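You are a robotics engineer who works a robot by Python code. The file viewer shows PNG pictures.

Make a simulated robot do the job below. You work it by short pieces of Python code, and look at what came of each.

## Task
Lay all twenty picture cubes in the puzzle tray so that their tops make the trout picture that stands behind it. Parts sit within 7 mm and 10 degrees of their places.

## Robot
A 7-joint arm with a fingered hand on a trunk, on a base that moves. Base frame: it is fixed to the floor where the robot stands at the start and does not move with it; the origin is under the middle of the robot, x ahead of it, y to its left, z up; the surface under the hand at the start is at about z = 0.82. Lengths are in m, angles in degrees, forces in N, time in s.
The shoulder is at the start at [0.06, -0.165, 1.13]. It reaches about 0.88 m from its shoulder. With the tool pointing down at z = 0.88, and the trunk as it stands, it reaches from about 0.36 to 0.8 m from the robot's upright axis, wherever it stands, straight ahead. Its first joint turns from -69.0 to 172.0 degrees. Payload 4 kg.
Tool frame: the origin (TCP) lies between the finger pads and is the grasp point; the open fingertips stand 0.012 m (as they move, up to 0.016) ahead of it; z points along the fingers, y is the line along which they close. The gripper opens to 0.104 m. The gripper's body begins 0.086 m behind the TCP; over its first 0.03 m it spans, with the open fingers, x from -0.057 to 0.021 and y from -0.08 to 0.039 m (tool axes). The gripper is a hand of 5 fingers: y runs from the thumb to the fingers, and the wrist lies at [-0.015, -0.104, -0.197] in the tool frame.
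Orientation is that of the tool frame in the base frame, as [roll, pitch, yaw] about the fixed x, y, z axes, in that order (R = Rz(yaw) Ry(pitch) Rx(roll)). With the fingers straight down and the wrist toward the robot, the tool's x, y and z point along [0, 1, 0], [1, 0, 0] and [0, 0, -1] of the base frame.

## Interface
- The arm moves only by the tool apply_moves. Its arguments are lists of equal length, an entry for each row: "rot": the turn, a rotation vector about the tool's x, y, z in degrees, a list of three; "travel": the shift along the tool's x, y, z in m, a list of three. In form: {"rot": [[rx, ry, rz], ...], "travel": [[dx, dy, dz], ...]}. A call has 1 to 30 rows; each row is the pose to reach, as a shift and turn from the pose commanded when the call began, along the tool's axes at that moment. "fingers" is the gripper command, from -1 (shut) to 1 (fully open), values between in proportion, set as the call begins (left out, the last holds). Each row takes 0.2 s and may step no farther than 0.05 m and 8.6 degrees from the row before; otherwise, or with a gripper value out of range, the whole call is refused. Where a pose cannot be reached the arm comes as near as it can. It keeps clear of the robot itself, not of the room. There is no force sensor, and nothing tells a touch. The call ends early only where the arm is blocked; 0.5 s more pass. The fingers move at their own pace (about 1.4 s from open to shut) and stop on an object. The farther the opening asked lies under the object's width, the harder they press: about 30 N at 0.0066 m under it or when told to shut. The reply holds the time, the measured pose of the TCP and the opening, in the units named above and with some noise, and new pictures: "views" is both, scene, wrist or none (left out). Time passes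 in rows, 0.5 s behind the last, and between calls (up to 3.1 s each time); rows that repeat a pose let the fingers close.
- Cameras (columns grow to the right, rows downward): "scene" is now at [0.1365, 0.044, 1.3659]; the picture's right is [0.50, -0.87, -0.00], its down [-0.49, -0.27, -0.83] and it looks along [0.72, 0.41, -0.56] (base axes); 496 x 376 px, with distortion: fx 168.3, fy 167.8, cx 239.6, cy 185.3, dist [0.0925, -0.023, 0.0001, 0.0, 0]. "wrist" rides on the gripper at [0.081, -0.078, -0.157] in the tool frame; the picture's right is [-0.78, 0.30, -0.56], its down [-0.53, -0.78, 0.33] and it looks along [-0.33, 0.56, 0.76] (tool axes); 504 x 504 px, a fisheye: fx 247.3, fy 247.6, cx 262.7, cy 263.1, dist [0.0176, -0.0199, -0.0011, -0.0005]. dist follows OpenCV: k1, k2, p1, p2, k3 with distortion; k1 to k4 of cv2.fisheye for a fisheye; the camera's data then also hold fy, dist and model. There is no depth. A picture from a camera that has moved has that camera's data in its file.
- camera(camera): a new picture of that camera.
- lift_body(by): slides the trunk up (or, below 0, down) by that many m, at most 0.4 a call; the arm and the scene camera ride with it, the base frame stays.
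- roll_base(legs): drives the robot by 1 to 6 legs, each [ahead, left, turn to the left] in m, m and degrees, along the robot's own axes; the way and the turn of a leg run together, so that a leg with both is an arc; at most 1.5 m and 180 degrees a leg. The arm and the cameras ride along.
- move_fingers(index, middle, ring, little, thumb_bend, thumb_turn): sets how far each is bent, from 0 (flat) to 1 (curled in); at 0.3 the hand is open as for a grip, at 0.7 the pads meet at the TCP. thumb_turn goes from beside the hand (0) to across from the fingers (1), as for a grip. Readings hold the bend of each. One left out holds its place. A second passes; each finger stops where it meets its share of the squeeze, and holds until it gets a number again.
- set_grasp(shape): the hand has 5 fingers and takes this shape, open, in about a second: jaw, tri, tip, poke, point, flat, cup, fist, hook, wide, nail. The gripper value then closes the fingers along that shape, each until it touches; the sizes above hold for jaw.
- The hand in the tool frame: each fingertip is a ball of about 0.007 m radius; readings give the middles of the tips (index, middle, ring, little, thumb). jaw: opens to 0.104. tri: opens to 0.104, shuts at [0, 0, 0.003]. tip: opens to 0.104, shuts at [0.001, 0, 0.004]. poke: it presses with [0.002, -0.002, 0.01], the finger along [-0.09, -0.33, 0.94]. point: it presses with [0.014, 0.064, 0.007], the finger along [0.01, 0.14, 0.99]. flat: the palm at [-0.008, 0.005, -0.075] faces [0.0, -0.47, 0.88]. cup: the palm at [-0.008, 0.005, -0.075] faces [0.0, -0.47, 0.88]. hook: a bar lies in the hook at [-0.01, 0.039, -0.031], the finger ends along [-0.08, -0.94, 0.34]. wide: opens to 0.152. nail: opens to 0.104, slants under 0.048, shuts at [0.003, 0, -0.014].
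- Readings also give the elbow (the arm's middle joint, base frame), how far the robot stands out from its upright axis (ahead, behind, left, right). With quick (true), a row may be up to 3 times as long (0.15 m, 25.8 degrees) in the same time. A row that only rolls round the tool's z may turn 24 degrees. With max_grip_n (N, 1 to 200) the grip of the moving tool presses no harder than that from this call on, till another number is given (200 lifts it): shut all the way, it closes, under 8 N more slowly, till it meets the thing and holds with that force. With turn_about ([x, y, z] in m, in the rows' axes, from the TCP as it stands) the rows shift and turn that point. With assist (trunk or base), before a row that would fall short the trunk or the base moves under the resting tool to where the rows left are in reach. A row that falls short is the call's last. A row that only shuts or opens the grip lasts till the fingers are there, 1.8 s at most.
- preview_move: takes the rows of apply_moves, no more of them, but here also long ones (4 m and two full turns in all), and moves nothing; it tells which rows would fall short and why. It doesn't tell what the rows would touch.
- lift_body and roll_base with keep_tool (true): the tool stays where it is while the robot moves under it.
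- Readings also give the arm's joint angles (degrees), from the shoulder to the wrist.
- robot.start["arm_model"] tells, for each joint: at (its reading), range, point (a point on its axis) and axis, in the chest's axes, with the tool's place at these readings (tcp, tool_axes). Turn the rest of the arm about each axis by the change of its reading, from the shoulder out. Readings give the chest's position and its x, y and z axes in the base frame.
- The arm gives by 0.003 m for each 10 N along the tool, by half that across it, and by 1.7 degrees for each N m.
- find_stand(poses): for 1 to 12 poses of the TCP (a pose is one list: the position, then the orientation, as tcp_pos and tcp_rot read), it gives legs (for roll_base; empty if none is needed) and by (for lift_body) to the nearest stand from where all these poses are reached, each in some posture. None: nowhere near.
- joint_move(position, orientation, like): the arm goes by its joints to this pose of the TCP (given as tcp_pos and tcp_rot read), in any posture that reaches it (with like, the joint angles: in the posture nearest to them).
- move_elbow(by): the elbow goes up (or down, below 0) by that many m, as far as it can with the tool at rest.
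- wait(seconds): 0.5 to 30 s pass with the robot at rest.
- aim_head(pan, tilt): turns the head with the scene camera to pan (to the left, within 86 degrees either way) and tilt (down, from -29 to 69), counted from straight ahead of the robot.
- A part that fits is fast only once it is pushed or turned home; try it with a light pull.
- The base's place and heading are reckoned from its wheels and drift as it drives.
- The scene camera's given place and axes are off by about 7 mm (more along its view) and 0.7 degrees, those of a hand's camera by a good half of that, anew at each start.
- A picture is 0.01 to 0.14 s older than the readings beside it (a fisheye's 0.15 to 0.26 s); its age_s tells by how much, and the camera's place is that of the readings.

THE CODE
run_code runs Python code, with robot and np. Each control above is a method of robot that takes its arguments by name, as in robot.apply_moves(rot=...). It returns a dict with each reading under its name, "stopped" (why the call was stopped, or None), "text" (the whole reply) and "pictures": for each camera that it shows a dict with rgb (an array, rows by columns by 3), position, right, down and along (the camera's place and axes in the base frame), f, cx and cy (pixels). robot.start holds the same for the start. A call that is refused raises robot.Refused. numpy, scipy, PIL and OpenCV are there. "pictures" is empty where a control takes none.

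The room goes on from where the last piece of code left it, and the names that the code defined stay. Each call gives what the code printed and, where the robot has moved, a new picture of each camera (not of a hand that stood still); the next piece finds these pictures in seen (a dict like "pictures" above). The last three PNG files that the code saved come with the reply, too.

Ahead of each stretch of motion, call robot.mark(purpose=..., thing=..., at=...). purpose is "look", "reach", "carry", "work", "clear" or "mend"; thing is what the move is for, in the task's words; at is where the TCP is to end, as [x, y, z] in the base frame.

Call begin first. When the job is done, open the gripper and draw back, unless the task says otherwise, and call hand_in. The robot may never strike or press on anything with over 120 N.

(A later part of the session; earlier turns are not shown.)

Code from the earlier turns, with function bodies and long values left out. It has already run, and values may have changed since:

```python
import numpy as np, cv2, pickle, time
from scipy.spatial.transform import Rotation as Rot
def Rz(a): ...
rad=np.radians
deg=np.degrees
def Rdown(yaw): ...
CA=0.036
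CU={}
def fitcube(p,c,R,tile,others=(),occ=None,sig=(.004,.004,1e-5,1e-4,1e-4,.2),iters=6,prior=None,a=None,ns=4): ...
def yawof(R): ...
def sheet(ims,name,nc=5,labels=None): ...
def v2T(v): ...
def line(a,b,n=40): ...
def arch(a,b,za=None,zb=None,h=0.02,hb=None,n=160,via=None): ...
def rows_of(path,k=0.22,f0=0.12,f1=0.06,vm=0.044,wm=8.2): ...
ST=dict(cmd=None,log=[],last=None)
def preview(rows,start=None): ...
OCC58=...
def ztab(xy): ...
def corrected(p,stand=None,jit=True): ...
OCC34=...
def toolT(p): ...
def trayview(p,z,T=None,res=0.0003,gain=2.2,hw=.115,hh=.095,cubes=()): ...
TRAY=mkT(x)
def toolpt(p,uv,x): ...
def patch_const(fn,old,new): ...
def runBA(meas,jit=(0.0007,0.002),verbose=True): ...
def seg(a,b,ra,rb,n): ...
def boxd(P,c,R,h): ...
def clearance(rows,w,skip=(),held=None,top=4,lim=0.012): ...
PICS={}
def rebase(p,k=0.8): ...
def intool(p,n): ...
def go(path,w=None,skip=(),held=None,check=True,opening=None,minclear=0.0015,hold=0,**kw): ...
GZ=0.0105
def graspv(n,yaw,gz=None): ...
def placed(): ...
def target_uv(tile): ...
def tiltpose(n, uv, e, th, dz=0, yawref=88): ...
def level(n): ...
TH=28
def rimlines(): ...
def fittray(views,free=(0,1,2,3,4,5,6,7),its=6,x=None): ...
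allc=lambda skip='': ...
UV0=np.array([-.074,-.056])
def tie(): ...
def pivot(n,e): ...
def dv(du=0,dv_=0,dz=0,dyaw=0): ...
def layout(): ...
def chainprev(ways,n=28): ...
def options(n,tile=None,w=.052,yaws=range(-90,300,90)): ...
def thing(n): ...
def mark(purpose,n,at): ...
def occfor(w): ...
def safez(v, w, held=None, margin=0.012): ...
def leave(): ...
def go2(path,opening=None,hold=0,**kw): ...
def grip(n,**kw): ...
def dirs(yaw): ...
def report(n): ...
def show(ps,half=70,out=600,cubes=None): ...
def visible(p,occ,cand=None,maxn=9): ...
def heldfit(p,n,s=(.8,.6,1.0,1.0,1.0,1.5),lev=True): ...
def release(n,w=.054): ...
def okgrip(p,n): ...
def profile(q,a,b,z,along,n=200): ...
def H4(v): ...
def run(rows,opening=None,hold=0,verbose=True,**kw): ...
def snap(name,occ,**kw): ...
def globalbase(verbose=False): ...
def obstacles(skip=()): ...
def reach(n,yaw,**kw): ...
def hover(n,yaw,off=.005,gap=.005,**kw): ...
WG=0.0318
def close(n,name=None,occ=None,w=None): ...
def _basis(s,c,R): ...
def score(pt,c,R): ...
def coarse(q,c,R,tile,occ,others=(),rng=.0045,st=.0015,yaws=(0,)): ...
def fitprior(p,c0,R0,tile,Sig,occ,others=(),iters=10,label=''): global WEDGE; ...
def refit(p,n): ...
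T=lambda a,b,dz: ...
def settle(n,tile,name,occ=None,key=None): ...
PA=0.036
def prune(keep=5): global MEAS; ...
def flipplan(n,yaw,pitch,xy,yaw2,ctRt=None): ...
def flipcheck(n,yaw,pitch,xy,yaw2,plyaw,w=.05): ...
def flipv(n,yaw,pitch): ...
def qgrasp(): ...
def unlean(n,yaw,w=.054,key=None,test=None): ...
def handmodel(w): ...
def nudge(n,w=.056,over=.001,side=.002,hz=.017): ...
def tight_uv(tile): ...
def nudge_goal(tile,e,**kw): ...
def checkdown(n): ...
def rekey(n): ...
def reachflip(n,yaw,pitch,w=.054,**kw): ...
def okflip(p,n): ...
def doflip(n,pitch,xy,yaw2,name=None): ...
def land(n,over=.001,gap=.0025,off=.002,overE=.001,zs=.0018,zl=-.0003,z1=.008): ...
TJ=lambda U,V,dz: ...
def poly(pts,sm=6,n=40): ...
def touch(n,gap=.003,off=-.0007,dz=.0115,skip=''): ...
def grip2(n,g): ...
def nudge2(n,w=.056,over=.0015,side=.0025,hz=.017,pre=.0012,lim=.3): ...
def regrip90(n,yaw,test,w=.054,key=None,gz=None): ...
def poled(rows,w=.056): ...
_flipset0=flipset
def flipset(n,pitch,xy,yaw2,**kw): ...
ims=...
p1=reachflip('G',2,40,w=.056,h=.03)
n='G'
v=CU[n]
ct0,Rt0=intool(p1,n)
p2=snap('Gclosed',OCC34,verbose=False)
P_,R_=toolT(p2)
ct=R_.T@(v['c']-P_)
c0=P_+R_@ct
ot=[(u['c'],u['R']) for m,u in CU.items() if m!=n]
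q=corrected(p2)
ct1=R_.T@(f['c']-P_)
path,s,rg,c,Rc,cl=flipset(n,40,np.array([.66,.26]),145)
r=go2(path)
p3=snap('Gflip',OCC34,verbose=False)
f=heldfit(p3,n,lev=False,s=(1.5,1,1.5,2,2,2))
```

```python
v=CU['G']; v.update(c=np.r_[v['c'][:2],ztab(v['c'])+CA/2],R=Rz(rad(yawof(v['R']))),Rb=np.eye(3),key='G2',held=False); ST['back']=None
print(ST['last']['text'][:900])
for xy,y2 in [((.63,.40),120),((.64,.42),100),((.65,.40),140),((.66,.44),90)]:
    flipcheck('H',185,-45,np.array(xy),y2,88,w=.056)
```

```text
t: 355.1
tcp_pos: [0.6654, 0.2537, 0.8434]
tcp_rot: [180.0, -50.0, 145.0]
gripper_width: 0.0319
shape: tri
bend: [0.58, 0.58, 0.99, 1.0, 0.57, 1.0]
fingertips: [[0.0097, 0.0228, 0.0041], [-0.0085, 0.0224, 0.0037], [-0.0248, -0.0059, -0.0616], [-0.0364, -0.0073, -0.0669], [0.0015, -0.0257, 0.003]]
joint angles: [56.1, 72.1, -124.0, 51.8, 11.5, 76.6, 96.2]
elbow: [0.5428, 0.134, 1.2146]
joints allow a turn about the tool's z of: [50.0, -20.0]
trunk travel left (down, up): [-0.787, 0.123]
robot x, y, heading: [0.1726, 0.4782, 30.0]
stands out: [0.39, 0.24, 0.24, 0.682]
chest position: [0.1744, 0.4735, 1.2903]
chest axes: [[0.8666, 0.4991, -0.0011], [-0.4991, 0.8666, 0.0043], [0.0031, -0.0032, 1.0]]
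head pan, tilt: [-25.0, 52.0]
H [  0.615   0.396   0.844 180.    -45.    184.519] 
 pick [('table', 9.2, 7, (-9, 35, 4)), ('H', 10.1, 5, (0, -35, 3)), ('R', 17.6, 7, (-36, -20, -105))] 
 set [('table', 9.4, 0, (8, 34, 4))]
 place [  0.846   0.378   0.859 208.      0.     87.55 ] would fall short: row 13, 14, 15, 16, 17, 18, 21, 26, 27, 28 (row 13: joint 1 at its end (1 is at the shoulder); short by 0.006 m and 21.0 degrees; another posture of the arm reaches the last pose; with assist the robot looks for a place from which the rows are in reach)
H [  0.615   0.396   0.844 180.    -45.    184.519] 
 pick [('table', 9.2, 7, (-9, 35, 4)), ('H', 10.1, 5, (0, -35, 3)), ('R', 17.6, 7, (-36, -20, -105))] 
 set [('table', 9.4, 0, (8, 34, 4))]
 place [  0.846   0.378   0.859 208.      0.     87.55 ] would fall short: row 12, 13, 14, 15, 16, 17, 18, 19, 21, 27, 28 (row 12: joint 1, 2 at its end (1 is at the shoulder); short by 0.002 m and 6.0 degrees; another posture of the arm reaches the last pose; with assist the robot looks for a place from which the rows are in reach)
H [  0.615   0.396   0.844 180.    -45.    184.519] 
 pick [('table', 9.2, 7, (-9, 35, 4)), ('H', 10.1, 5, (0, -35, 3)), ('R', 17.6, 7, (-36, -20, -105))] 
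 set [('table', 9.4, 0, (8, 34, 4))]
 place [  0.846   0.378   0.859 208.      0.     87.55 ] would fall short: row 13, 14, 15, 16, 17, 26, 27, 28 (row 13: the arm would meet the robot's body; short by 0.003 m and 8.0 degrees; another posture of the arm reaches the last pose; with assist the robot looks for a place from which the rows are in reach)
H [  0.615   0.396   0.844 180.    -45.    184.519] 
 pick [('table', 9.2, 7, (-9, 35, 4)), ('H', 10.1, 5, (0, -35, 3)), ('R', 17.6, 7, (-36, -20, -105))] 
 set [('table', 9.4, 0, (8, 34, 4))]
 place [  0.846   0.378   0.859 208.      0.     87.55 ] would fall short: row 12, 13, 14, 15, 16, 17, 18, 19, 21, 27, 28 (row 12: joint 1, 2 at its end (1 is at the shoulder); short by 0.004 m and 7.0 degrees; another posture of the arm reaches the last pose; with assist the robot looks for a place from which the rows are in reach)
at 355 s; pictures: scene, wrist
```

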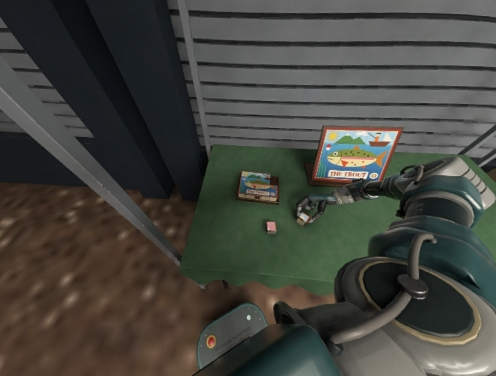

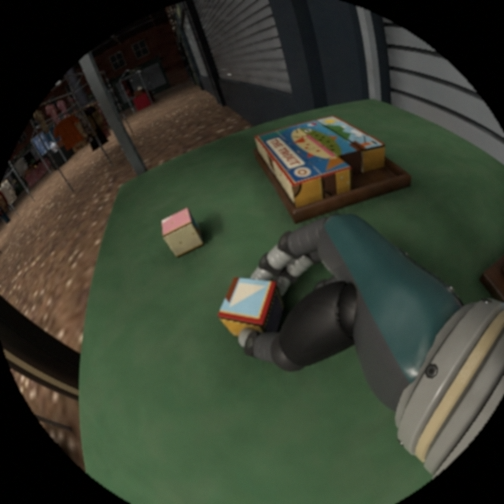

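```python
for pit,xy,y2 in [(-45,(.62,.39),60),(-45,(.62,.39),40),(-45,(.62,.39),20),(-45,(.66,.43),10),(-50,(.66,.43),10),(-50,(.66,.46),30),(-50,(.66,.50),50),(-50,(.62,.39),30)]:
    print(pit,xy,y2); flipcheck('H',185,pit,np.array(xy),y2,88,w=.056)
```

```text
-45 (0.62, 0.39) 60
H [  0.615   0.396   0.844 180.    -45.    184.519] 
 pick [('table', 9.2, 7, (-9, 35, 4)), ('H', 10.1, 5, (0, -35, 3)), ('R', 17.6, 7, (-36, -20, -105))] 
 set [('table', 9.4, 0, (8, 34, 4))]
 place [  0.846   0.378   0.859 208.      0.     87.55 ] would fall short: row 12, 13, 14, 15, 16, 17, 18, 19, 20, 21, 27, 28 (row 12: joint 1, 2 at its end (1 is at the shoulder); short by 0.002 m and 14.0 degrees; another posture of the arm reaches the last pose; with assist the robot looks for a place from which the rows are in reach)
-45 (0.62, 0.39) 40
H [  0.615   0.396   0.844 180.    -45.    184.519] 
 pick [('table', 9.2, 7, (-9, 35, 4)), ('H', 10.1, 5, (0, -35, 3)), ('R', 17.6, 7, (-36, -20, -105))] 
 set [('table', 9.4, 0, (8, 34, 4))]
 place [  0.846   0.378   0.859 208.      0.     87.55 ] would fall short: row 12, 13, 14, 15, 16, 17, 18, 19, 20, 21, 22, 27, 28 (row 12: joint 1, 2 at its end (1 is at the shoulder); short by 0.002 m and 18.0 degrees; another posture of the arm reaches the last pose; with assist the robot looks for a place from which the rows are in reach)
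-45 (0.62, 0.39) 20
H [  0.615   0.396   0.844 180.    -45.    184.519] 
 pick [('table', 9.2, 7, (-9, 35, 4)), ('H', 10.1, 5, (0, -35, 3)), ('R', 17.6, 7, (-36, -20, -105))] 
 set [('table', 9.4, 0, (8, 34, 4)), ('D', 14.5, 0, (86, -87, -169)), ('M', 17.8, 0, (86, -87, -169))]
 place [  0.846   0.378   0.859 208.      0.     87.55 ] would fall short: row 12, 13, 14, 15, 16, 17, 18, 19, 20, 21, 22, 28 (row 12: joint 1, 2 at its end (1 is at the shoulder); short by 0.003 m and 22.0 degrees; another posture of the arm reaches the last pose; with assist the robot looks for a place from which the rows are in reach)
-45 (0.66, 0.43) 10
H [  0.615   0.396   0.844 180.    -45.    184.519] 
 pick [('table', 9.2, 7, (-9, 35, 4)), ('H', 10.1, 5, (0, -35, 3)), ('R', 17.6, 7, (-36, -20, -105))] 
 set [('table', 9.4, 0, (8, 34, 4)), ('R', 15.0, 0, (10, 37, -54)), ('B', 15.1, 0, (86, -87, -169)), ('S', 15.3, 0, (10, 37, -54)), ('M', 16.1, 0, (86, -87, -169))]
 place [  0.846   0.378   0.859 208.      0.     87.55 ] would fall short: row 12, 13, 14, 15, 16, 17, 18, 19, 20, 21, 22, 23, 27, 28 (row 12: joint 1, 2 at its end (1 is at the shoulder); short by 0.008 m and 25.0 degrees; another posture of the arm reaches the last pose; with assist the robot looks for a place from which the rows are in reach)
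-50 (0.66, 0.43) 10
H [  0.615   0.396   0.844 180.    -50.    184.519] 
 pick [('R', 7.4, 7, (-36, -20, -105)), ('table', 8.2, 7, (-44, -4, -40)), ('H', 10.1, 5, (0, -35, 3)), ('S', 12.5, 7, (-36, -20, -105))] 
 set [('table', 10.4, 0, (8, 34, 4))]
 place [  0.846   0.378   0.859 208.      0.     87.55 ] would fall short: row 12, 13, 14, 15, 16, 17, 18, 19, 20, 21, 22, 23, 27, 28 (row 12: joint 1, 2 at its end (1 is at the shoulder); short by 0.006 m and 17.0 degrees; another posture of the arm reaches the last pose; with assist the robot looks for a place from which the rows are in reach)
-50 (0.66, 0.46) 30
H [  0.615   0.396   0.844 180.    -50.    184.519] 
 pick [('R', 7.4, 7, (-36, -20, -105)), ('table', 8.2, 7, (-44, -4, -40)), ('H', 10.1, 5, (0, -35, 3)), ('S', 12.5, 7, (-36, -20, -105))] 
 set [('table', 10.4, 0, (8, 34, 4)), ('F', 17.8, 0, (10, 37, -54)), ('S', 19.0, 0, (9, 41, -39))]
 place [  0.846   0.378   0.859 208.      0.     87.55 ] would fall short: row 12, 13, 14, 15, 16, 17, 18, 19, 20, 21, 22, 23, 27, 28 (row 12: joint 1, 2 at its end (1 is at the shoulder); short by 0.009 m and 18.0 degrees; another posture of the arm reaches the last pose; with assist the robot looks for a place from which the rows are in reach)
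-50 (0.66, 0.5) 50
H [  0.615   0.396   0.844 180.    -50.    184.519] 
 pick [('R', 7.4, 7, (-36, -20, -105)), ('table', 8.2, 7, (-44, -4, -40)), ('H', 10.1, 5, (0, -35, 3)), ('S', 12.5, 7, (-36, -20, -105))] 
 set [('table', 10.4, 0, (8, 34, 4)), ('I', 19.1, 0, (9, 41, -39)), ('D', 19.8, 0, (9, 41, -39))]
 place [  0.846   0.378   0.859 208.      0.     87.55 ] would fall short: row 12, 13, 14, 15, 16, 17, 18, 19, 20, 21, 22, 27, 28 (row 12: joint 1, 2 at its end (1 is at the shoulder); short by 0.014 m and 18.0 degrees; another posture of the arm reaches the last pose; with assist the robot looks for a place from which the rows are in reach)
-50 (0.62, 0.39) 30
H [  0.615   0.396   0.844 180.    -50.    184.519] 
 pick [('R', 7.4, 7, (-36, -20, -105)), ('table', 8.2, 7, (-44, -4, -40)), ('H', 10.1, 5, (0, -35, 3)), ('S', 12.5, 7, (-36, -20, -105))] 
 set [('table', 10.4, 0, (8, 34, 4))]
 place [  0.846   0.378   0.859 208.      0.     87.55 ] every row is in reach
at 355 s; pictures: scene, wrist
```

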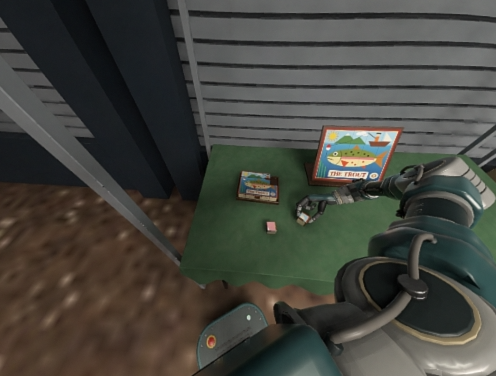

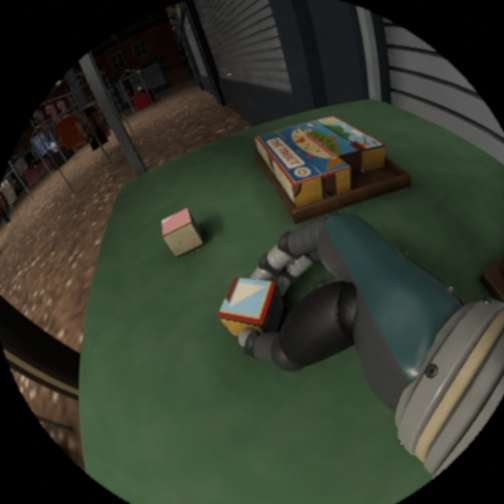

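```python
def sub(path,n):
    Rs=Rot.from_euler('xyz',path[:,3:],degrees=True); d=np.linalg.norm(np.diff(path[:,:3],axis=0),axis=1)/.044+deg((Rs[1:]*Rs[:-1].inv()).magnitude())/8.2+1e-9; u=np.r_[0,np.cumsum(d)]
    us=np.linspace(0,u[-1],n+1)[1:]; return np.stack([np.interp(us,u,path[:,j]) for j in range(6)],1)
def hpath(pit,xy,y2,kp=1.,h=.012):
    g,s,rg,c,Rc,held=flipplan('H',185,pit,np.array(xy),y2); pp=arch(g,s,za=safez(g,.034,held,-.012),zb=s[2]+.012,h=h,hb=h+.012)
    u=np.clip((pp[:,4]-g[4])/(s[4]-g[4]),0,1); pp[:,4]=g[4]+(s[4]-g[4])*(u**kp if kp>=1 else 1-(1-u)**(1/kp)); return g,s,rg,pp,held
res={}
for kp in (.7,1,1.4,2):
  for xy in [(.62,.39),(.60,.35)]:
    out=[]
    for y2 in (20,35,50,65):
        g,s,rg,pp,held=hpath(-47,xy,y2,kp); a=arch(ST['cmd'],g,za=.885,zb=.885,h=.015)
        t=preview(np.r_[sub(a,4),sub(pp,24),[rg]]); ok=t.startswith('every'); out.append('ok' if ok else t[17:45])
    print(kp,xy,out)
```

```text
0.7 (0.62, 0.39) [' row 17, 18, 19, 20, 21, 22,', ' row 17, 18, 19, 20, 21, 22,', ' row 18, 19, 20, 21, 22, 23,', ' row 18, 19, 20, 21, 22, 23,']
0.7 (0.6, 0.35) ['ok', ' row 17, 18, 19, 20, 21, 22,', ' row 18, 19, 20, 21, 22, 23,', ' row 19, 20, 21, 22, 23, 24,']
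1 (0.62, 0.39) [' row 27, 28, 29 (row 27: the', ' row 18, 19, 20, 21, 22, 23,', ' row 18, 19, 20, 21, 22, 23,', ' row 19, 20, 21, 22, 23, 24,']
1 (0.6, 0.35) ['ok', 'ok', 'ok', 'ok']
1.4 (0.62, 0.39) ['ok', 'ok', 'ok', 'ok']
1.4 (0.6, 0.35) ['ok', 'ok', 'ok', 'ok']
2 (0.62, 0.39) [' row 18, 19, 20, 21, 22, 23,', 'ok', 'ok', 'ok']
2 (0.6, 0.35) ['ok', 'ok', 'ok', 'ok']
at 355 s; pictures: scene, wrist
```

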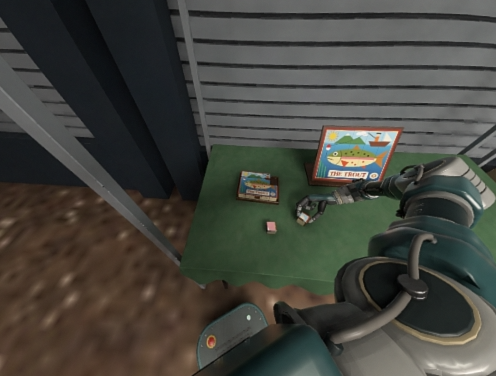

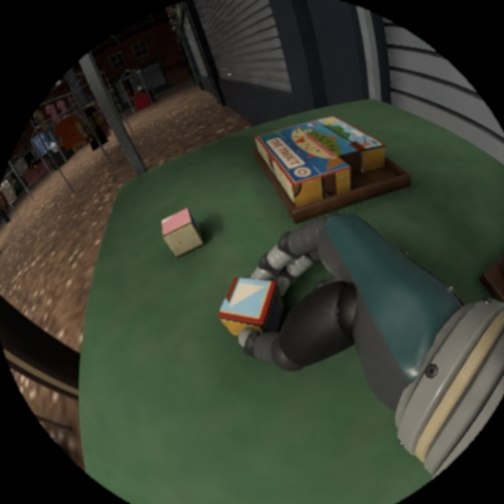

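```python
g,s,rg,pp,held=hpath(-45,(.60,.36),55,1.5); print(clearance(pp[::3],.034,skip='H',held=held,lim=.03,top=6),clearance(line(s,rg,8),.054,skip='H',lim=.03))
a=arch(ST['cmd'],g,za=.885,zb=.885,h=.015); v=CU['H']; keep=dict(v); _,_,_,c,Rc,_=flipplan('H',185,-45,np.array((.60,.36)),55)
P_,R_=v2T(rg); v['ct']=R_.T@(c-P_); v['Rt']=R_.T@Rc; t=tiltpose('H',UV0+[4*PA,2*PA],np.array([0,-1]),TH,yawref=88); v.clear(); v.update(keep); print(t)
tx=preview(np.r_[sub(a,3),sub(pp,20),[rg],sub(arch(rg,t,za=.885,zb=.885),5)]); print(tx[:200]); assert tx.startswith('every')
globalbase(); n='H'; w=.056; g=flipv('H',185,-45); c0=ST['cmd'].copy()
path=arch(c0,g,za=safez(c0,w,margin=.004),zb=safez(g,w,margin=.004),h=.02); cl=clearance(path[::4],w,top=6); print(cl); assert all(c_[1]>1.5 for c_ in cl)
mark('reach','H',g); r=go2(path,opening=w,hold=3); ST['w']=w; ST['back']=None
p1=snap('Hopen',OCC58,verbose=False); ct,Rt=intool(p1,n); print(np.round(ct*1e3,1),list(p1['M'])); rebase(p1); tie(); print(okflip(p1,'H')); show([p1],out=700,half=80)
```

```text
[('table', 9.2, 0, (-9, 24, 4)), ('R', 17.6, 0, (-36, -20, -105)), ('S', 20.6, 0, (-36, 10, -95)), ('F', 27.9, 0, (-36, 10, -95))] [('table', 9.4, 0, (8, 34, 4))]
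[  0.8461   0.3783   0.8588 208.       0.      87.55  ]
every row is in reach
fingertips at the last pose, as now bent (base frame): [[0.864, 0.386, 0.844], [0.863, 0.368, 0.844], [0.868, 0.352, 0.916], [0.869, 0.34, 0.921], [0.822, 0.38, 0.868]]
[('table', 7.5, 0, (-9, 35, 4)), ('H', 10.1, 57, (0, -35, 3)), ('G', 10.5, 0, (-9, 35, 4))]
t359.5 n15 err [-0.1 -0.9 -0.2] [-0.1  0.  -0. ] w 0.0562 q [  68   62 -120   70  -23   70  102] el [0.59 0.19 1.22]
   bias [ 1.4  1.   0.3 -0.3  0.1  0.2]
[ 0.8 -1.4 11.8] ['G', 'I']
True
at 359 s; pictures: scene, wrist, a.png
```

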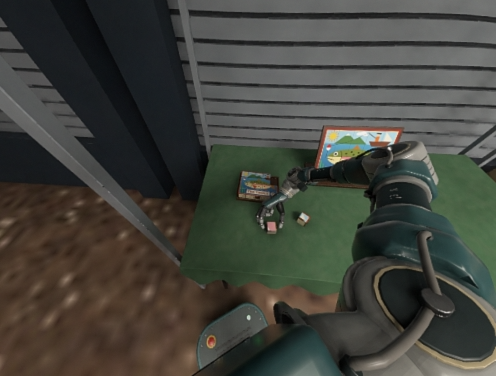

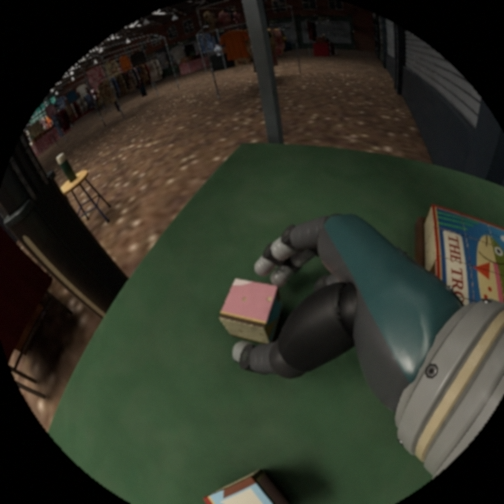

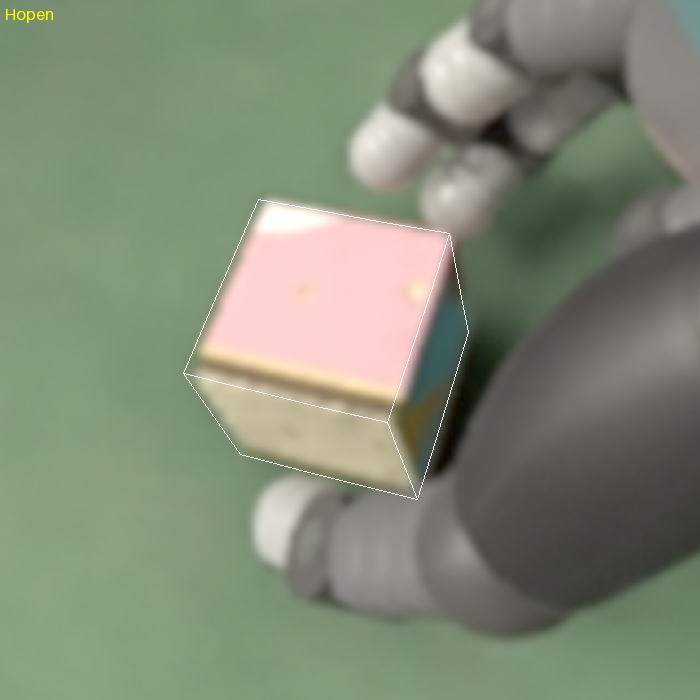

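```python
n='H'; v=CU[n]; ct0,Rt0=intool(p1,n); p2=grip(n); print(np.round(ct0*1e3,1)); assert np.linalg.norm((v['ct']-ct0)[[0,2]])<.004 and ST['last']['gripper_width']<.0352
v['Rt']=Rt0; globalbase(); show([p2],out=700,half=80)
def hpath2(xy,y2,kp):
    path,s,rg,c,Rc,cl=_flipset0('H',-45,np.array(xy),y2); p0,p1_=path[0,4],path[-1,4]; u=np.clip((path[:,4]-p0)/(p1_-p0),0,1); path[:,4]=p0+(p1_-p0)*u**kp
    return path,s,rg,c,Rc
for xy,y2,kp in [((.60,.36),55,1.5),((.60,.36),65,1.5),((.60,.36),75,1.5),((.60,.36),55,1.2),((.60,.36),55,1.9),((.61,.38),60,1.5)]:
    path,s,rg,c,Rc=hpath2(xy,y2,kp); rows=rows_of(path); print(len(rows),preview(np.r_[rows,[rg]] if len(rows)<30 else rows[:30])[:120].split('\n')[0],clearance(path[4::4],.034,held=(v['ct'],v['Rt'])))
```

```text
t361.0 n1 err [-1.1 -1.9 -0.2] [-0.   0.  -0.2] w 0.0325 q [  68   62 -120   70  -23   70  102] el [0.59 0.19 1.22]
   bias [ 0.2 -0.6 -1.6  0.  -0.  -0.1]
H closed [0.6076 0.3955 0.8369] tool mm [ 1.5  0.4 10.2] free turn [5.9 0.8 4.4] rms 4.5 depth 3.3
   tips [[9.0, 21.6, 3.3], [-8.9, 21.9, 4.7], [-0.2, -24.0, 2.0]]
[ 0.8 -1.4 11.8]
set [  0.6032   0.3653   0.8457 179.9204  45.1096  54.9436] [('table', 11.1, 58, (8, 24, 4))]
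26 every row is in reach [('table', 11.7, 58, (8, 24, 4))]
set [  0.6023   0.3657   0.8457 179.9204  45.1096  64.9436] [('table', 11.1, 58, (8, 24, 4))]
25 every row is in reach [('table', 11.7, 58, (8, 24, 4))]
set [  0.6012   0.3661   0.8457 179.9204  45.1096  74.9436] [('table', 11.1, 58, (8, 24, 4))]
24 every row is in reach [('table', 11.7, 58, (8, 24, 4))]
set [  0.6032   0.3653   0.8457 179.9204  45.1096  54.9436] [('table', 11.1, 58, (8, 24, 4))]
26 every row is in reach [('table', 11.7, 58, (8, 24, 4))]
set [  0.6032   0.3653   0.8457 179.9204  45.1096  54.9436] [('table', 11.1, 58, (8, 24, 4))]
26 every row is in reach [('table', 11.7, 58, (8, 24, 4))]
set [  0.6127   0.3855   0.8457 179.9204  45.1096  59.9436] [('table', 11.1, 58, (8, 24, 4))]
26 every row is in reach [('table', 11.7, 58, (8, 24, 4))]
at 361 s; pictures: scene, wrist, a.png
```

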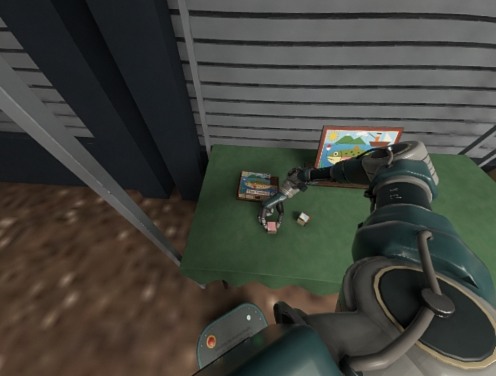

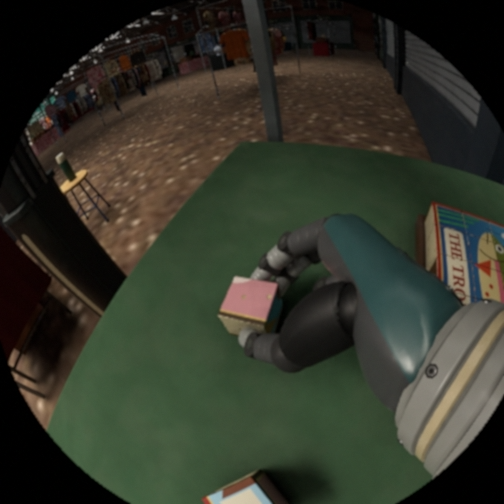

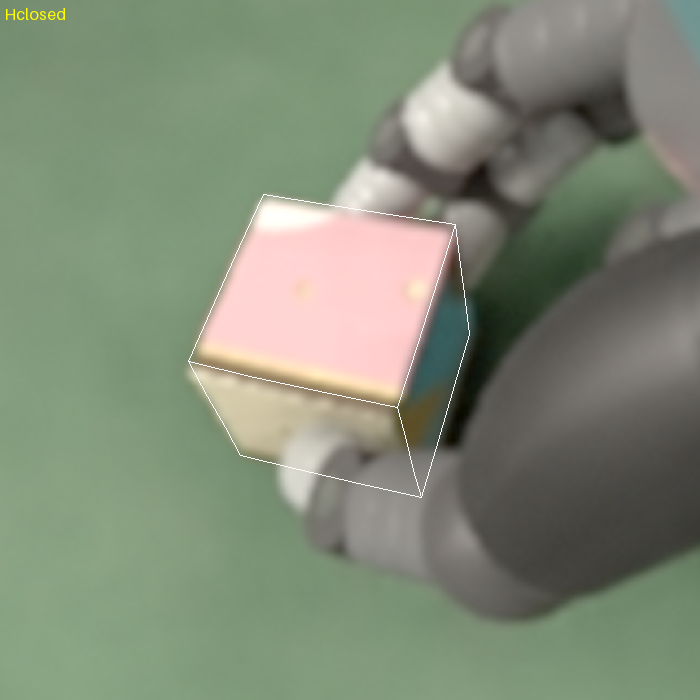

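```python
path,s,rg,c,Rc=hpath2((.60,.36),65,1.5); ctH=v['ct'].copy(); RtH=v['Rt'].copy()
mark('work','H',s); r=go2(path)
p3=snap('Hflip',OCC34,verbose=False); f=heldfit(p3,'H',lev=False,s=(1,1,1,2,2,2)); print(np.round(Rot.from_matrix(f['R']).as_euler('xyz',degrees=True),1),np.round((f['c']-c)*1e3,1)); rebase(p3,.7); show([p3],out=700,half=80)
```

```text
set [  0.6023   0.3657   0.8457 179.9204  45.1096  64.9436] [('table', 11.1, 58, (8, 24, 4))]
t368.0 n25 err [-1.4  0.1  1.2] [ 0.2 -0.   0.4] w 0.0299 q [  -5    9  -10  108  -50 -112   33] el [0.32 0.32 0.96]
   bias [ 0.1  0.3  0.4 -0.   0.   0.2]
H [0.599  0.3607 0.8372] tool mm [ 1.9 -0.8 10.7] free turn [-0.1 -0.7  1. ] rms 3.6 depth -1.9
[   0.7   -0.6 -115.5] [-1.   0.7  0.3]
at 368 s; pictures: scene, wrist, a.png
```

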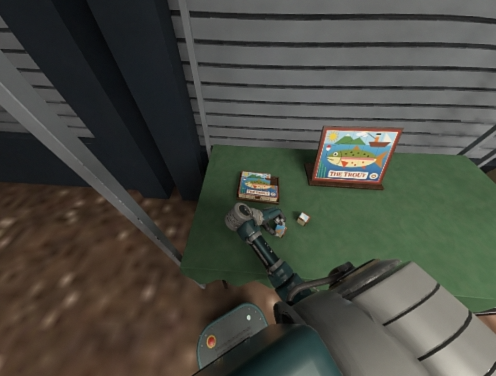

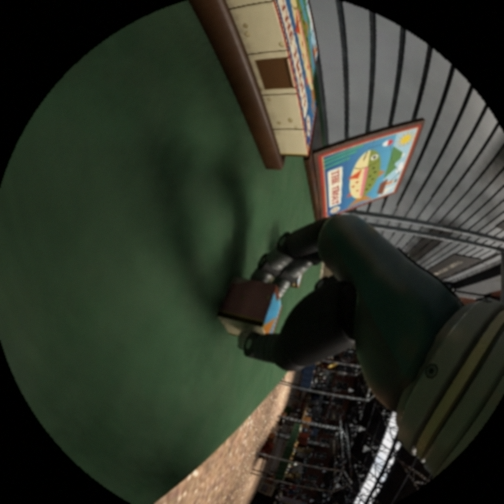

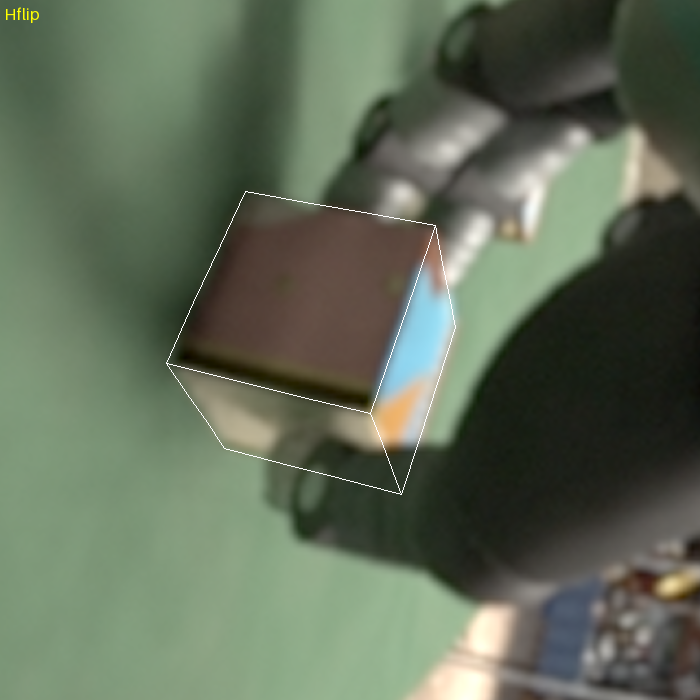

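```python
_graspv0=graspv; GX=0.
def graspv(n,yaw,gz=None):
    g=_graspv0(n,yaw,gz); g[:3]-=Rdown(g[5])@[GX,0,0]; return g
GX=.003; p4=unlean('H',65,test=88); show([p4],out=700,half=80)
```

```text
clear [('H', 8.9, 0, (0, -34, 3)), ('table', 11.1, 0, (8, 34, 4))]
every row is in reach
fingertips at the last pose, as now bent (base frame): [[0.863, 0.382, 0.845], [0.862, 0.364, 0.845], [0.864, 0.348, 0.912], [0.866, 0.337, 0.918], [0.821, 0.375, 0.868]]
t372.6 n13 err [-0.9 -1.4 -0. ] [-0.1  0.  -0.1] w 0.053 q [-28  13   9 131 -15 -82  56] el [0.22 0.23 0.99]
   bias [-1.1 -0.5 -1.  -0.2 -0.1 -0. ]
H in tool [2.9 0.6 9.5] yaw -1.0 rms 4.6
at 373 s; pictures: scene, wrist, a.png
```

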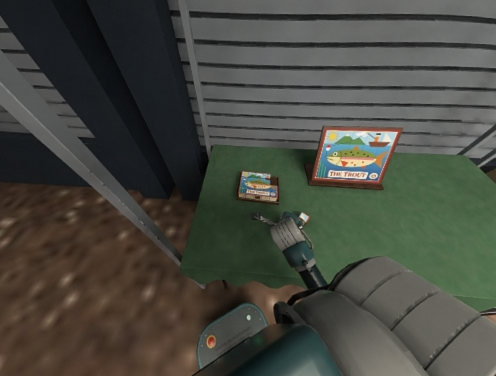

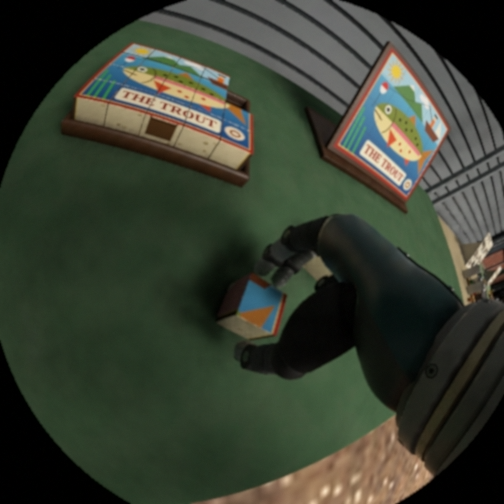

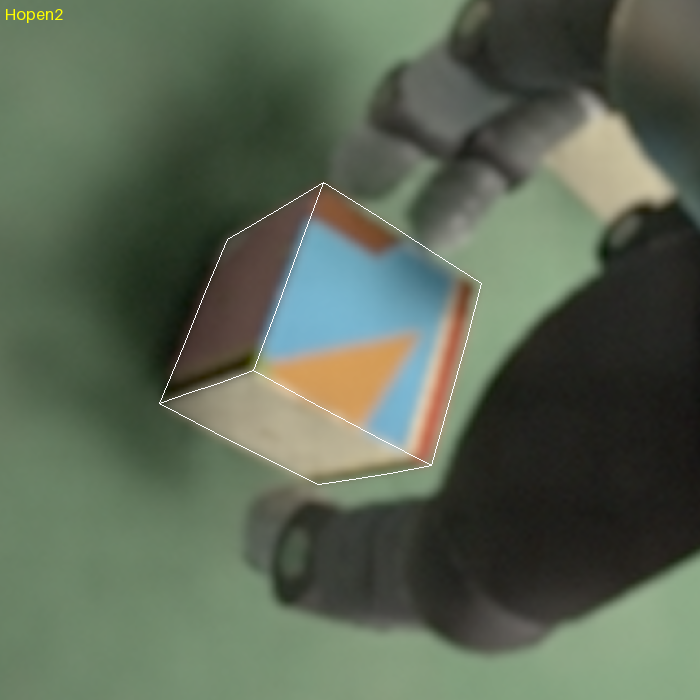

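```python
p2=grip('H'); assert abs(CU['H']['ct'][2]-GZ)<.004 and ST['last']['gripper_width']<.0352
p3=hover('H',88,dz=.0155); print(list(p3['M'])); layout(); show([p2,p3],out=700,half=90)
```

```text
t374.1 n1 err [ 0.  -0.9  0.8] [ 0.   0.  -0.1] w 0.0326 q [-28  13   9 131 -15 -82  56] el [0.22 0.23 0.99]
   bias [ 0.   0.1 -0.4 -0.   0.  -0. ]
H closed [0.5998 0.3588 0.8369] tool mm [2.3 1.6 9.3] free turn [-0.7 -0.6 -0.1] rms 4.2 depth 0.8
   tips [[8.4, 23.0, 3.1], [-8.8, 23.4, 4.3], [0.1, -23.6, 2.6]]
clear [('cube-P', 4.8, 58, ''), ('cube-L', 5.0, 55, ''), ('cube-K', 9.1, 59, ''), ('P', 9.2, 59, (9, 26, -1))]
t377.3 n13 err [ 0.2  1.3 -1.1] [ 0.1 -0.1 -0. ] w 0.0325 q [ 30  31   5  67  21 -93  17] el [0.53 0.29 1.05]
   bias [ 0.7  0.  -1.2 -0.1 -0.1 -0. ]
H [0.8444 0.3743 0.8632] tool mm [ 3.2  1.  10.6] free turn [1.7 1.8 0.1] rms 4.3 depth -1.2
   flat place - target mm [ 4.   4.6 13.4]
['N', 'O', 'T', 'P', 'E', 'L', 'Q', 'C', 'A']
   J  0.5  1.5 -1.0 | T  0.5  1.9 -0.8 | N  0.6  1.3 -0.8 | P  0.7  2.3 -1.0 |                 
   B  0.2  0.1 -0.5 | E  0.2  0.0  0.1 | O  0.4 -0.1 -0.2 | L  0.2 -0.3 -0.3 |                 
   M  0.0  0.9 -0.6 | C  0.3 -0.0 -0.2 | Q  0.3 -0.2 -0.4 | A  0.1 -0.3 -0.4 | K  0.4 -0.7 -0.3
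   D -0.0 -0.0 -0.4 | I  0.2 -0.1 -0.0 | F  0.2 -0.2 -0.0 | S  0.2 -0.5 -0.1 | R  0.4 -0.8 -0.0
at 377 s; pictures: scene, wrist, a.png
```

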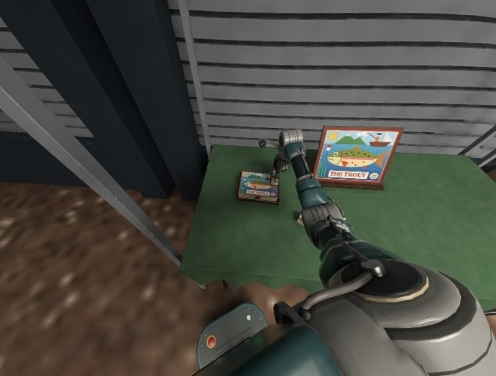

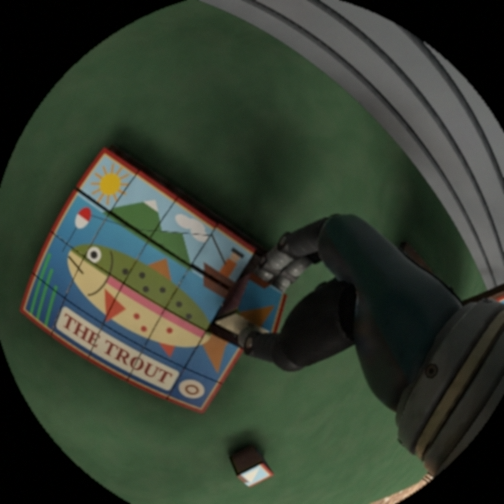

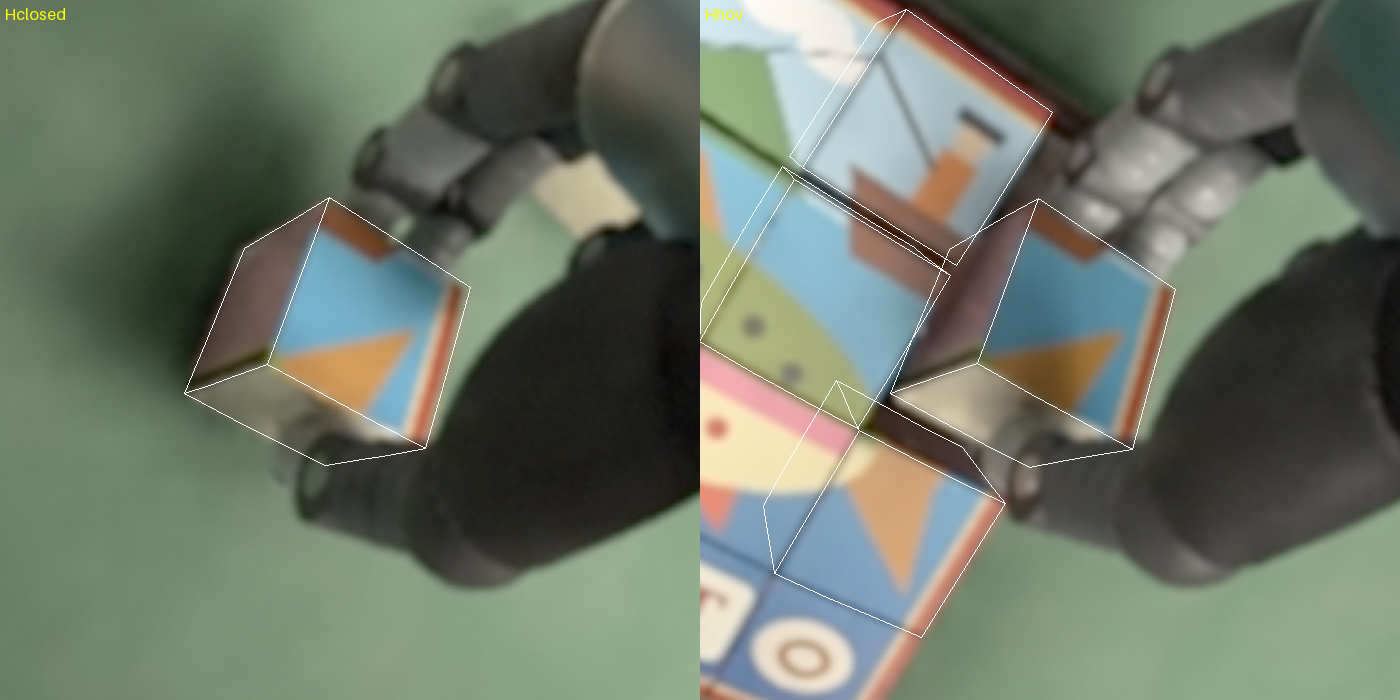

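```python
pt_=touch('H',off=.0002,dz=.0125); v=CU['H']; d_=pivot('H',v['e'])[:2]-tight_uv(v['tile']); print(d_*1e3)
assert -d_@v['sl']<.0016 and np.abs(pt_['fit']['dev']).max()<5
p4=land('H',off=.0005,over=-.0003,z1=.0105,gap=.003); print(checkdown('H'),clearance([ST['cmd']],.034),clearance([ST['cmd']],.056)); show([pt_,p4],out=700,half=90)
```

```text
t379.0 n2 err [-1.8 -0.6 -0. ] [ 0.1  0.  -0.3] w 0.0325 q [ 30  31   5  68  21 -94  17] el [0.53 0.29 1.05]
   bias [-0.4 -0.3  0.2 -0.  -0.  -0.2]
H [0.8421 0.3773 0.8625] tool mm [ 2.7  0.7 10.7] free turn [ 1.1  1.7 -0.7] rms 4.1 depth 0.0
   flat place - target mm [ 0.9  2.2 12.7]
   seen NOTEPLQCJ
[0.8783 2.2434]
t380.7 n6 err [-0.8 -1.1  0.4] [-0.1 -0.   0.1] w 0.0312 q [ 29  31   5  66  21 -92  17] el [0.53 0.29 1.05]
   bias [-0.9 -0.   0.6 -0.  -0.2  0.1]
H [0.842  0.3772 0.8504] tool mm [ 1.9  0.6 10.6] free turn [1.2 1.6 0.1] rms 4.0 depth 0.2
   flat place - target mm [1.1 2.1 0.5]
True [('P', 2.5, 0, (9, 31, -12)), ('K', 6.9, 0, (0, -25, 3)), ('rim', 8.2, 0, (-9, 24, 4))] [('P', 2.9, 0, (9, 40, -13)), ('rim', 4.3, 0, (-9, 35, 4)), ('K', 5.7, 0, (0, -35, 3)), ('floor', 7.0, 0, (8, 35, 4))]
at 381 s; pictures: scene, wrist, a.png
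```

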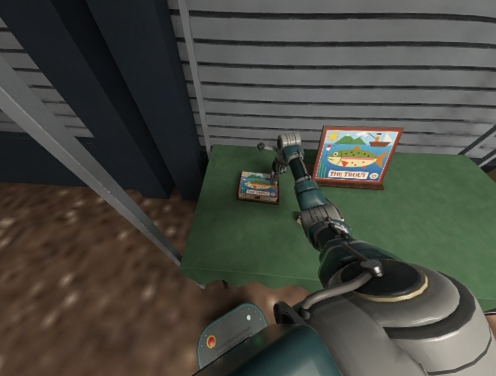

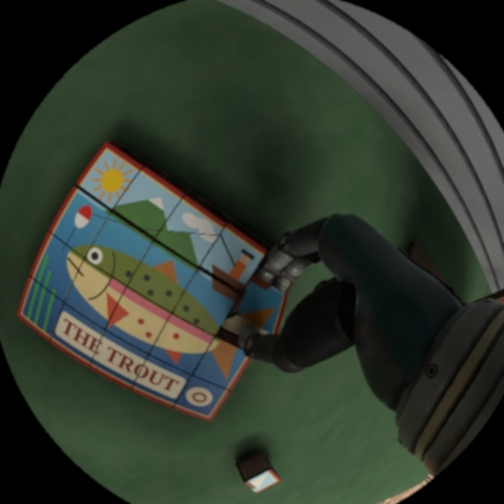

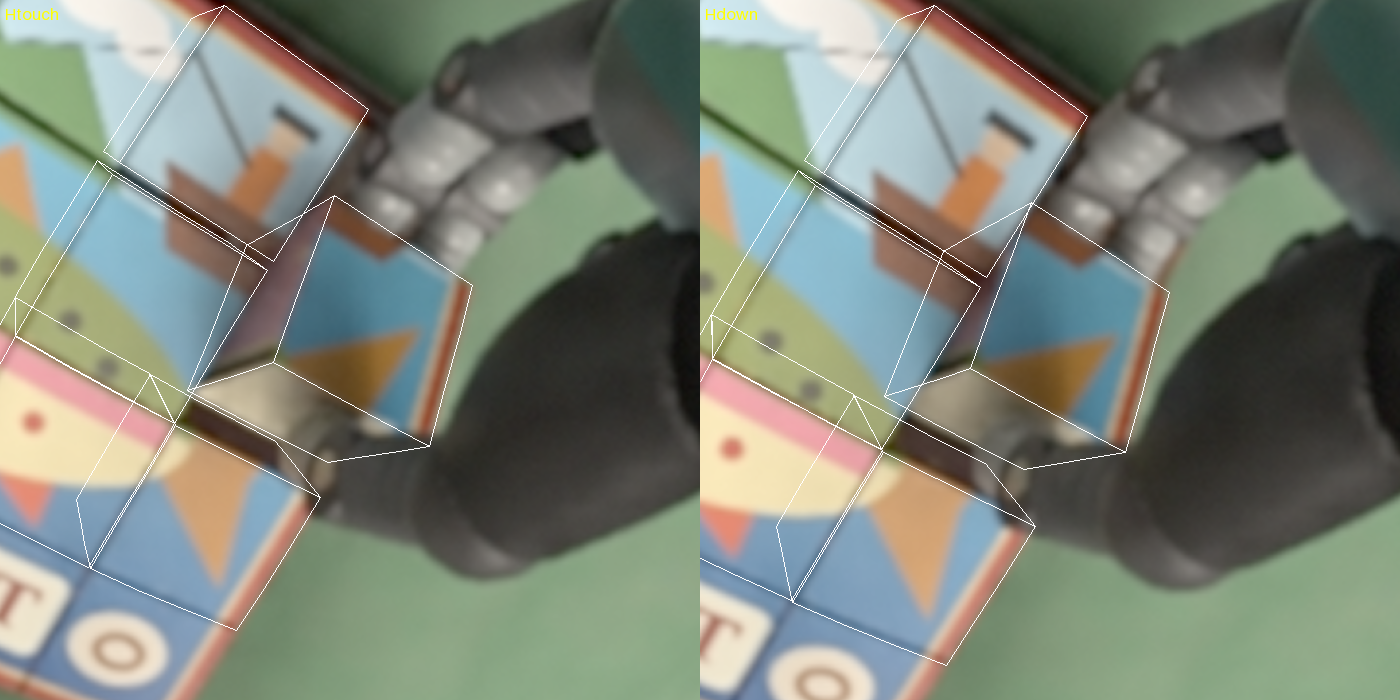

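```python
p5=nudge2('H',over=.003,side=.0,pre=.0); show([p5],out=800,half=100); GX=0; options('G')
```

```text
nudge [-24.4   1.    2.6] [('P', 2.6, 4, (9, 40, -13)), ('rim', 4.3, 0, (-9, 35, 4)), ('K', 5.7, 0, (0, -35, 3)), ('L', 7.0, 19, (8, 35, 4))]
t383.8 n8 err [ 0.  -1.2  1.6] [-0.2  0.1 -0.1] w 0.0573 q [ 24  30   6  74  21 -94  19] el [0.51 0.28 1.03]
   bias [ 0.9  0.3  0.6 -0.3  0.   0. ] rms 3.3 vis 0.58 seen OEQNLCTAPH
   J  0.9  1.6 -0.9 | T  0.6  1.8 -0.9 | N  0.7  1.2 -0.9 | P  0.8  2.1 -1.2 |                 
   B  0.3  0.2 -0.5 | E  0.2  0.0  0.1 | O  0.3 -0.0 -0.2 | L  0.2 -0.2 -0.3 | H  0.8 -0.0 -0.1
   M  0.0  0.9 -0.6 | C  0.3 -0.0 -0.2 | Q  0.2 -0.1 -0.4 | A  0.0 -0.3 -0.4 | K  0.4 -0.7 -0.3
   D -0.0 -0.0 -0.4 | I  0.2 -0.1 -0.0 | F  0.2 -0.1 -0.1 | S  0.2 -0.5 -0.1 | R  0.4 -0.8 -0.0
G pick -35 place -2 tilt 28 [] | every row is in reach
G pick 55 place 88 tilt 28 [] | every row is in reach
G pick 145 place 178 tilt 28 [] | would fall short: row 28 (row 28: the arm is stretched; short by 0.014 m and 0.0 degrees; the last pose is in reach with the trunk moved by -0.05 m; with assist the robot looks for a place from which the rows are in reach)
G pick 235 place 268 tilt 28 [] | would fall short: row 22, 23, 24, 25, 26, 27, 28 (row 22: joint 6 at its end (1 is at the shoulder); short by 0.015 m and 3.0 degrees; no clear posture reaches the last pose from here; it does with the base 0.2 m ahead and 0.0 to the left and the trunk moved b
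at 384 s; pictures: scene, wrist, a.png
```

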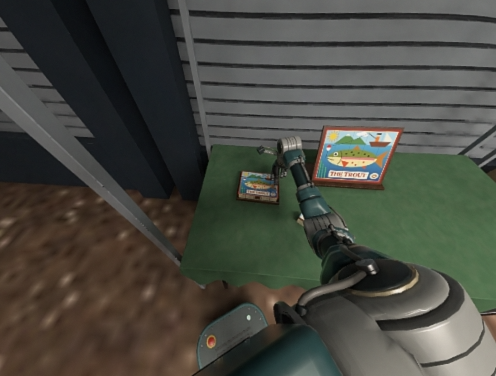

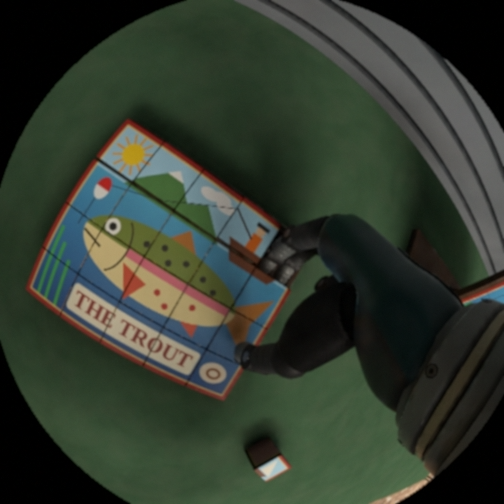

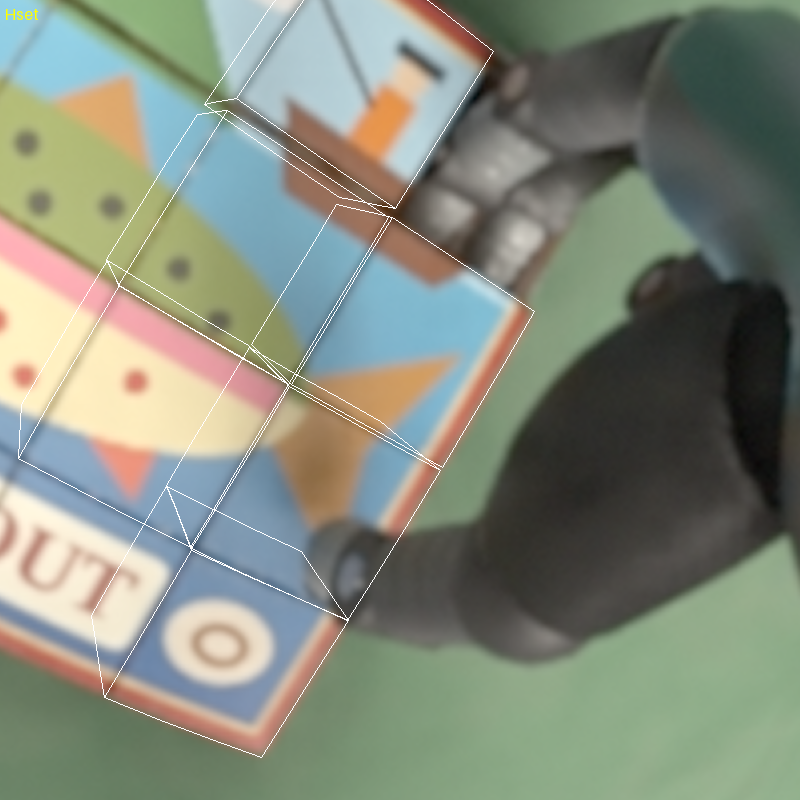

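```python
GX=0.; g=graspv('G',55,gz=.0135); p1=reach('G',55,g=g,name='Gopen2'); show([p1],out=700,half=80); print(p1['M'].keys())
```

```text
clear [('H', 2.6, 0, (-9, 35, 4)), ('P', 4.8, 0, (9, 40, -13)), ('G', 10.1, 55, (0, -35, 3)), ('L', 10.8, 0, (8, 35, 4))]
t386.9 n13 err [-0.8 -1.  -1.3] [0.  0.1 0.1] w 0.0562 q [-22  16  25 121  -5 -81  51] el [0.26 0.23 0.98]
   bias [-0.8  0.1 -0.7 -0.1  0.   0.1]
G in tool [-0.4  0.2 12.8] yaw -0.1 seen RGSK
dict_keys(['R', 'G', 'S', 'K'])
at 387 s; pictures: scene, wrist, a.png
```

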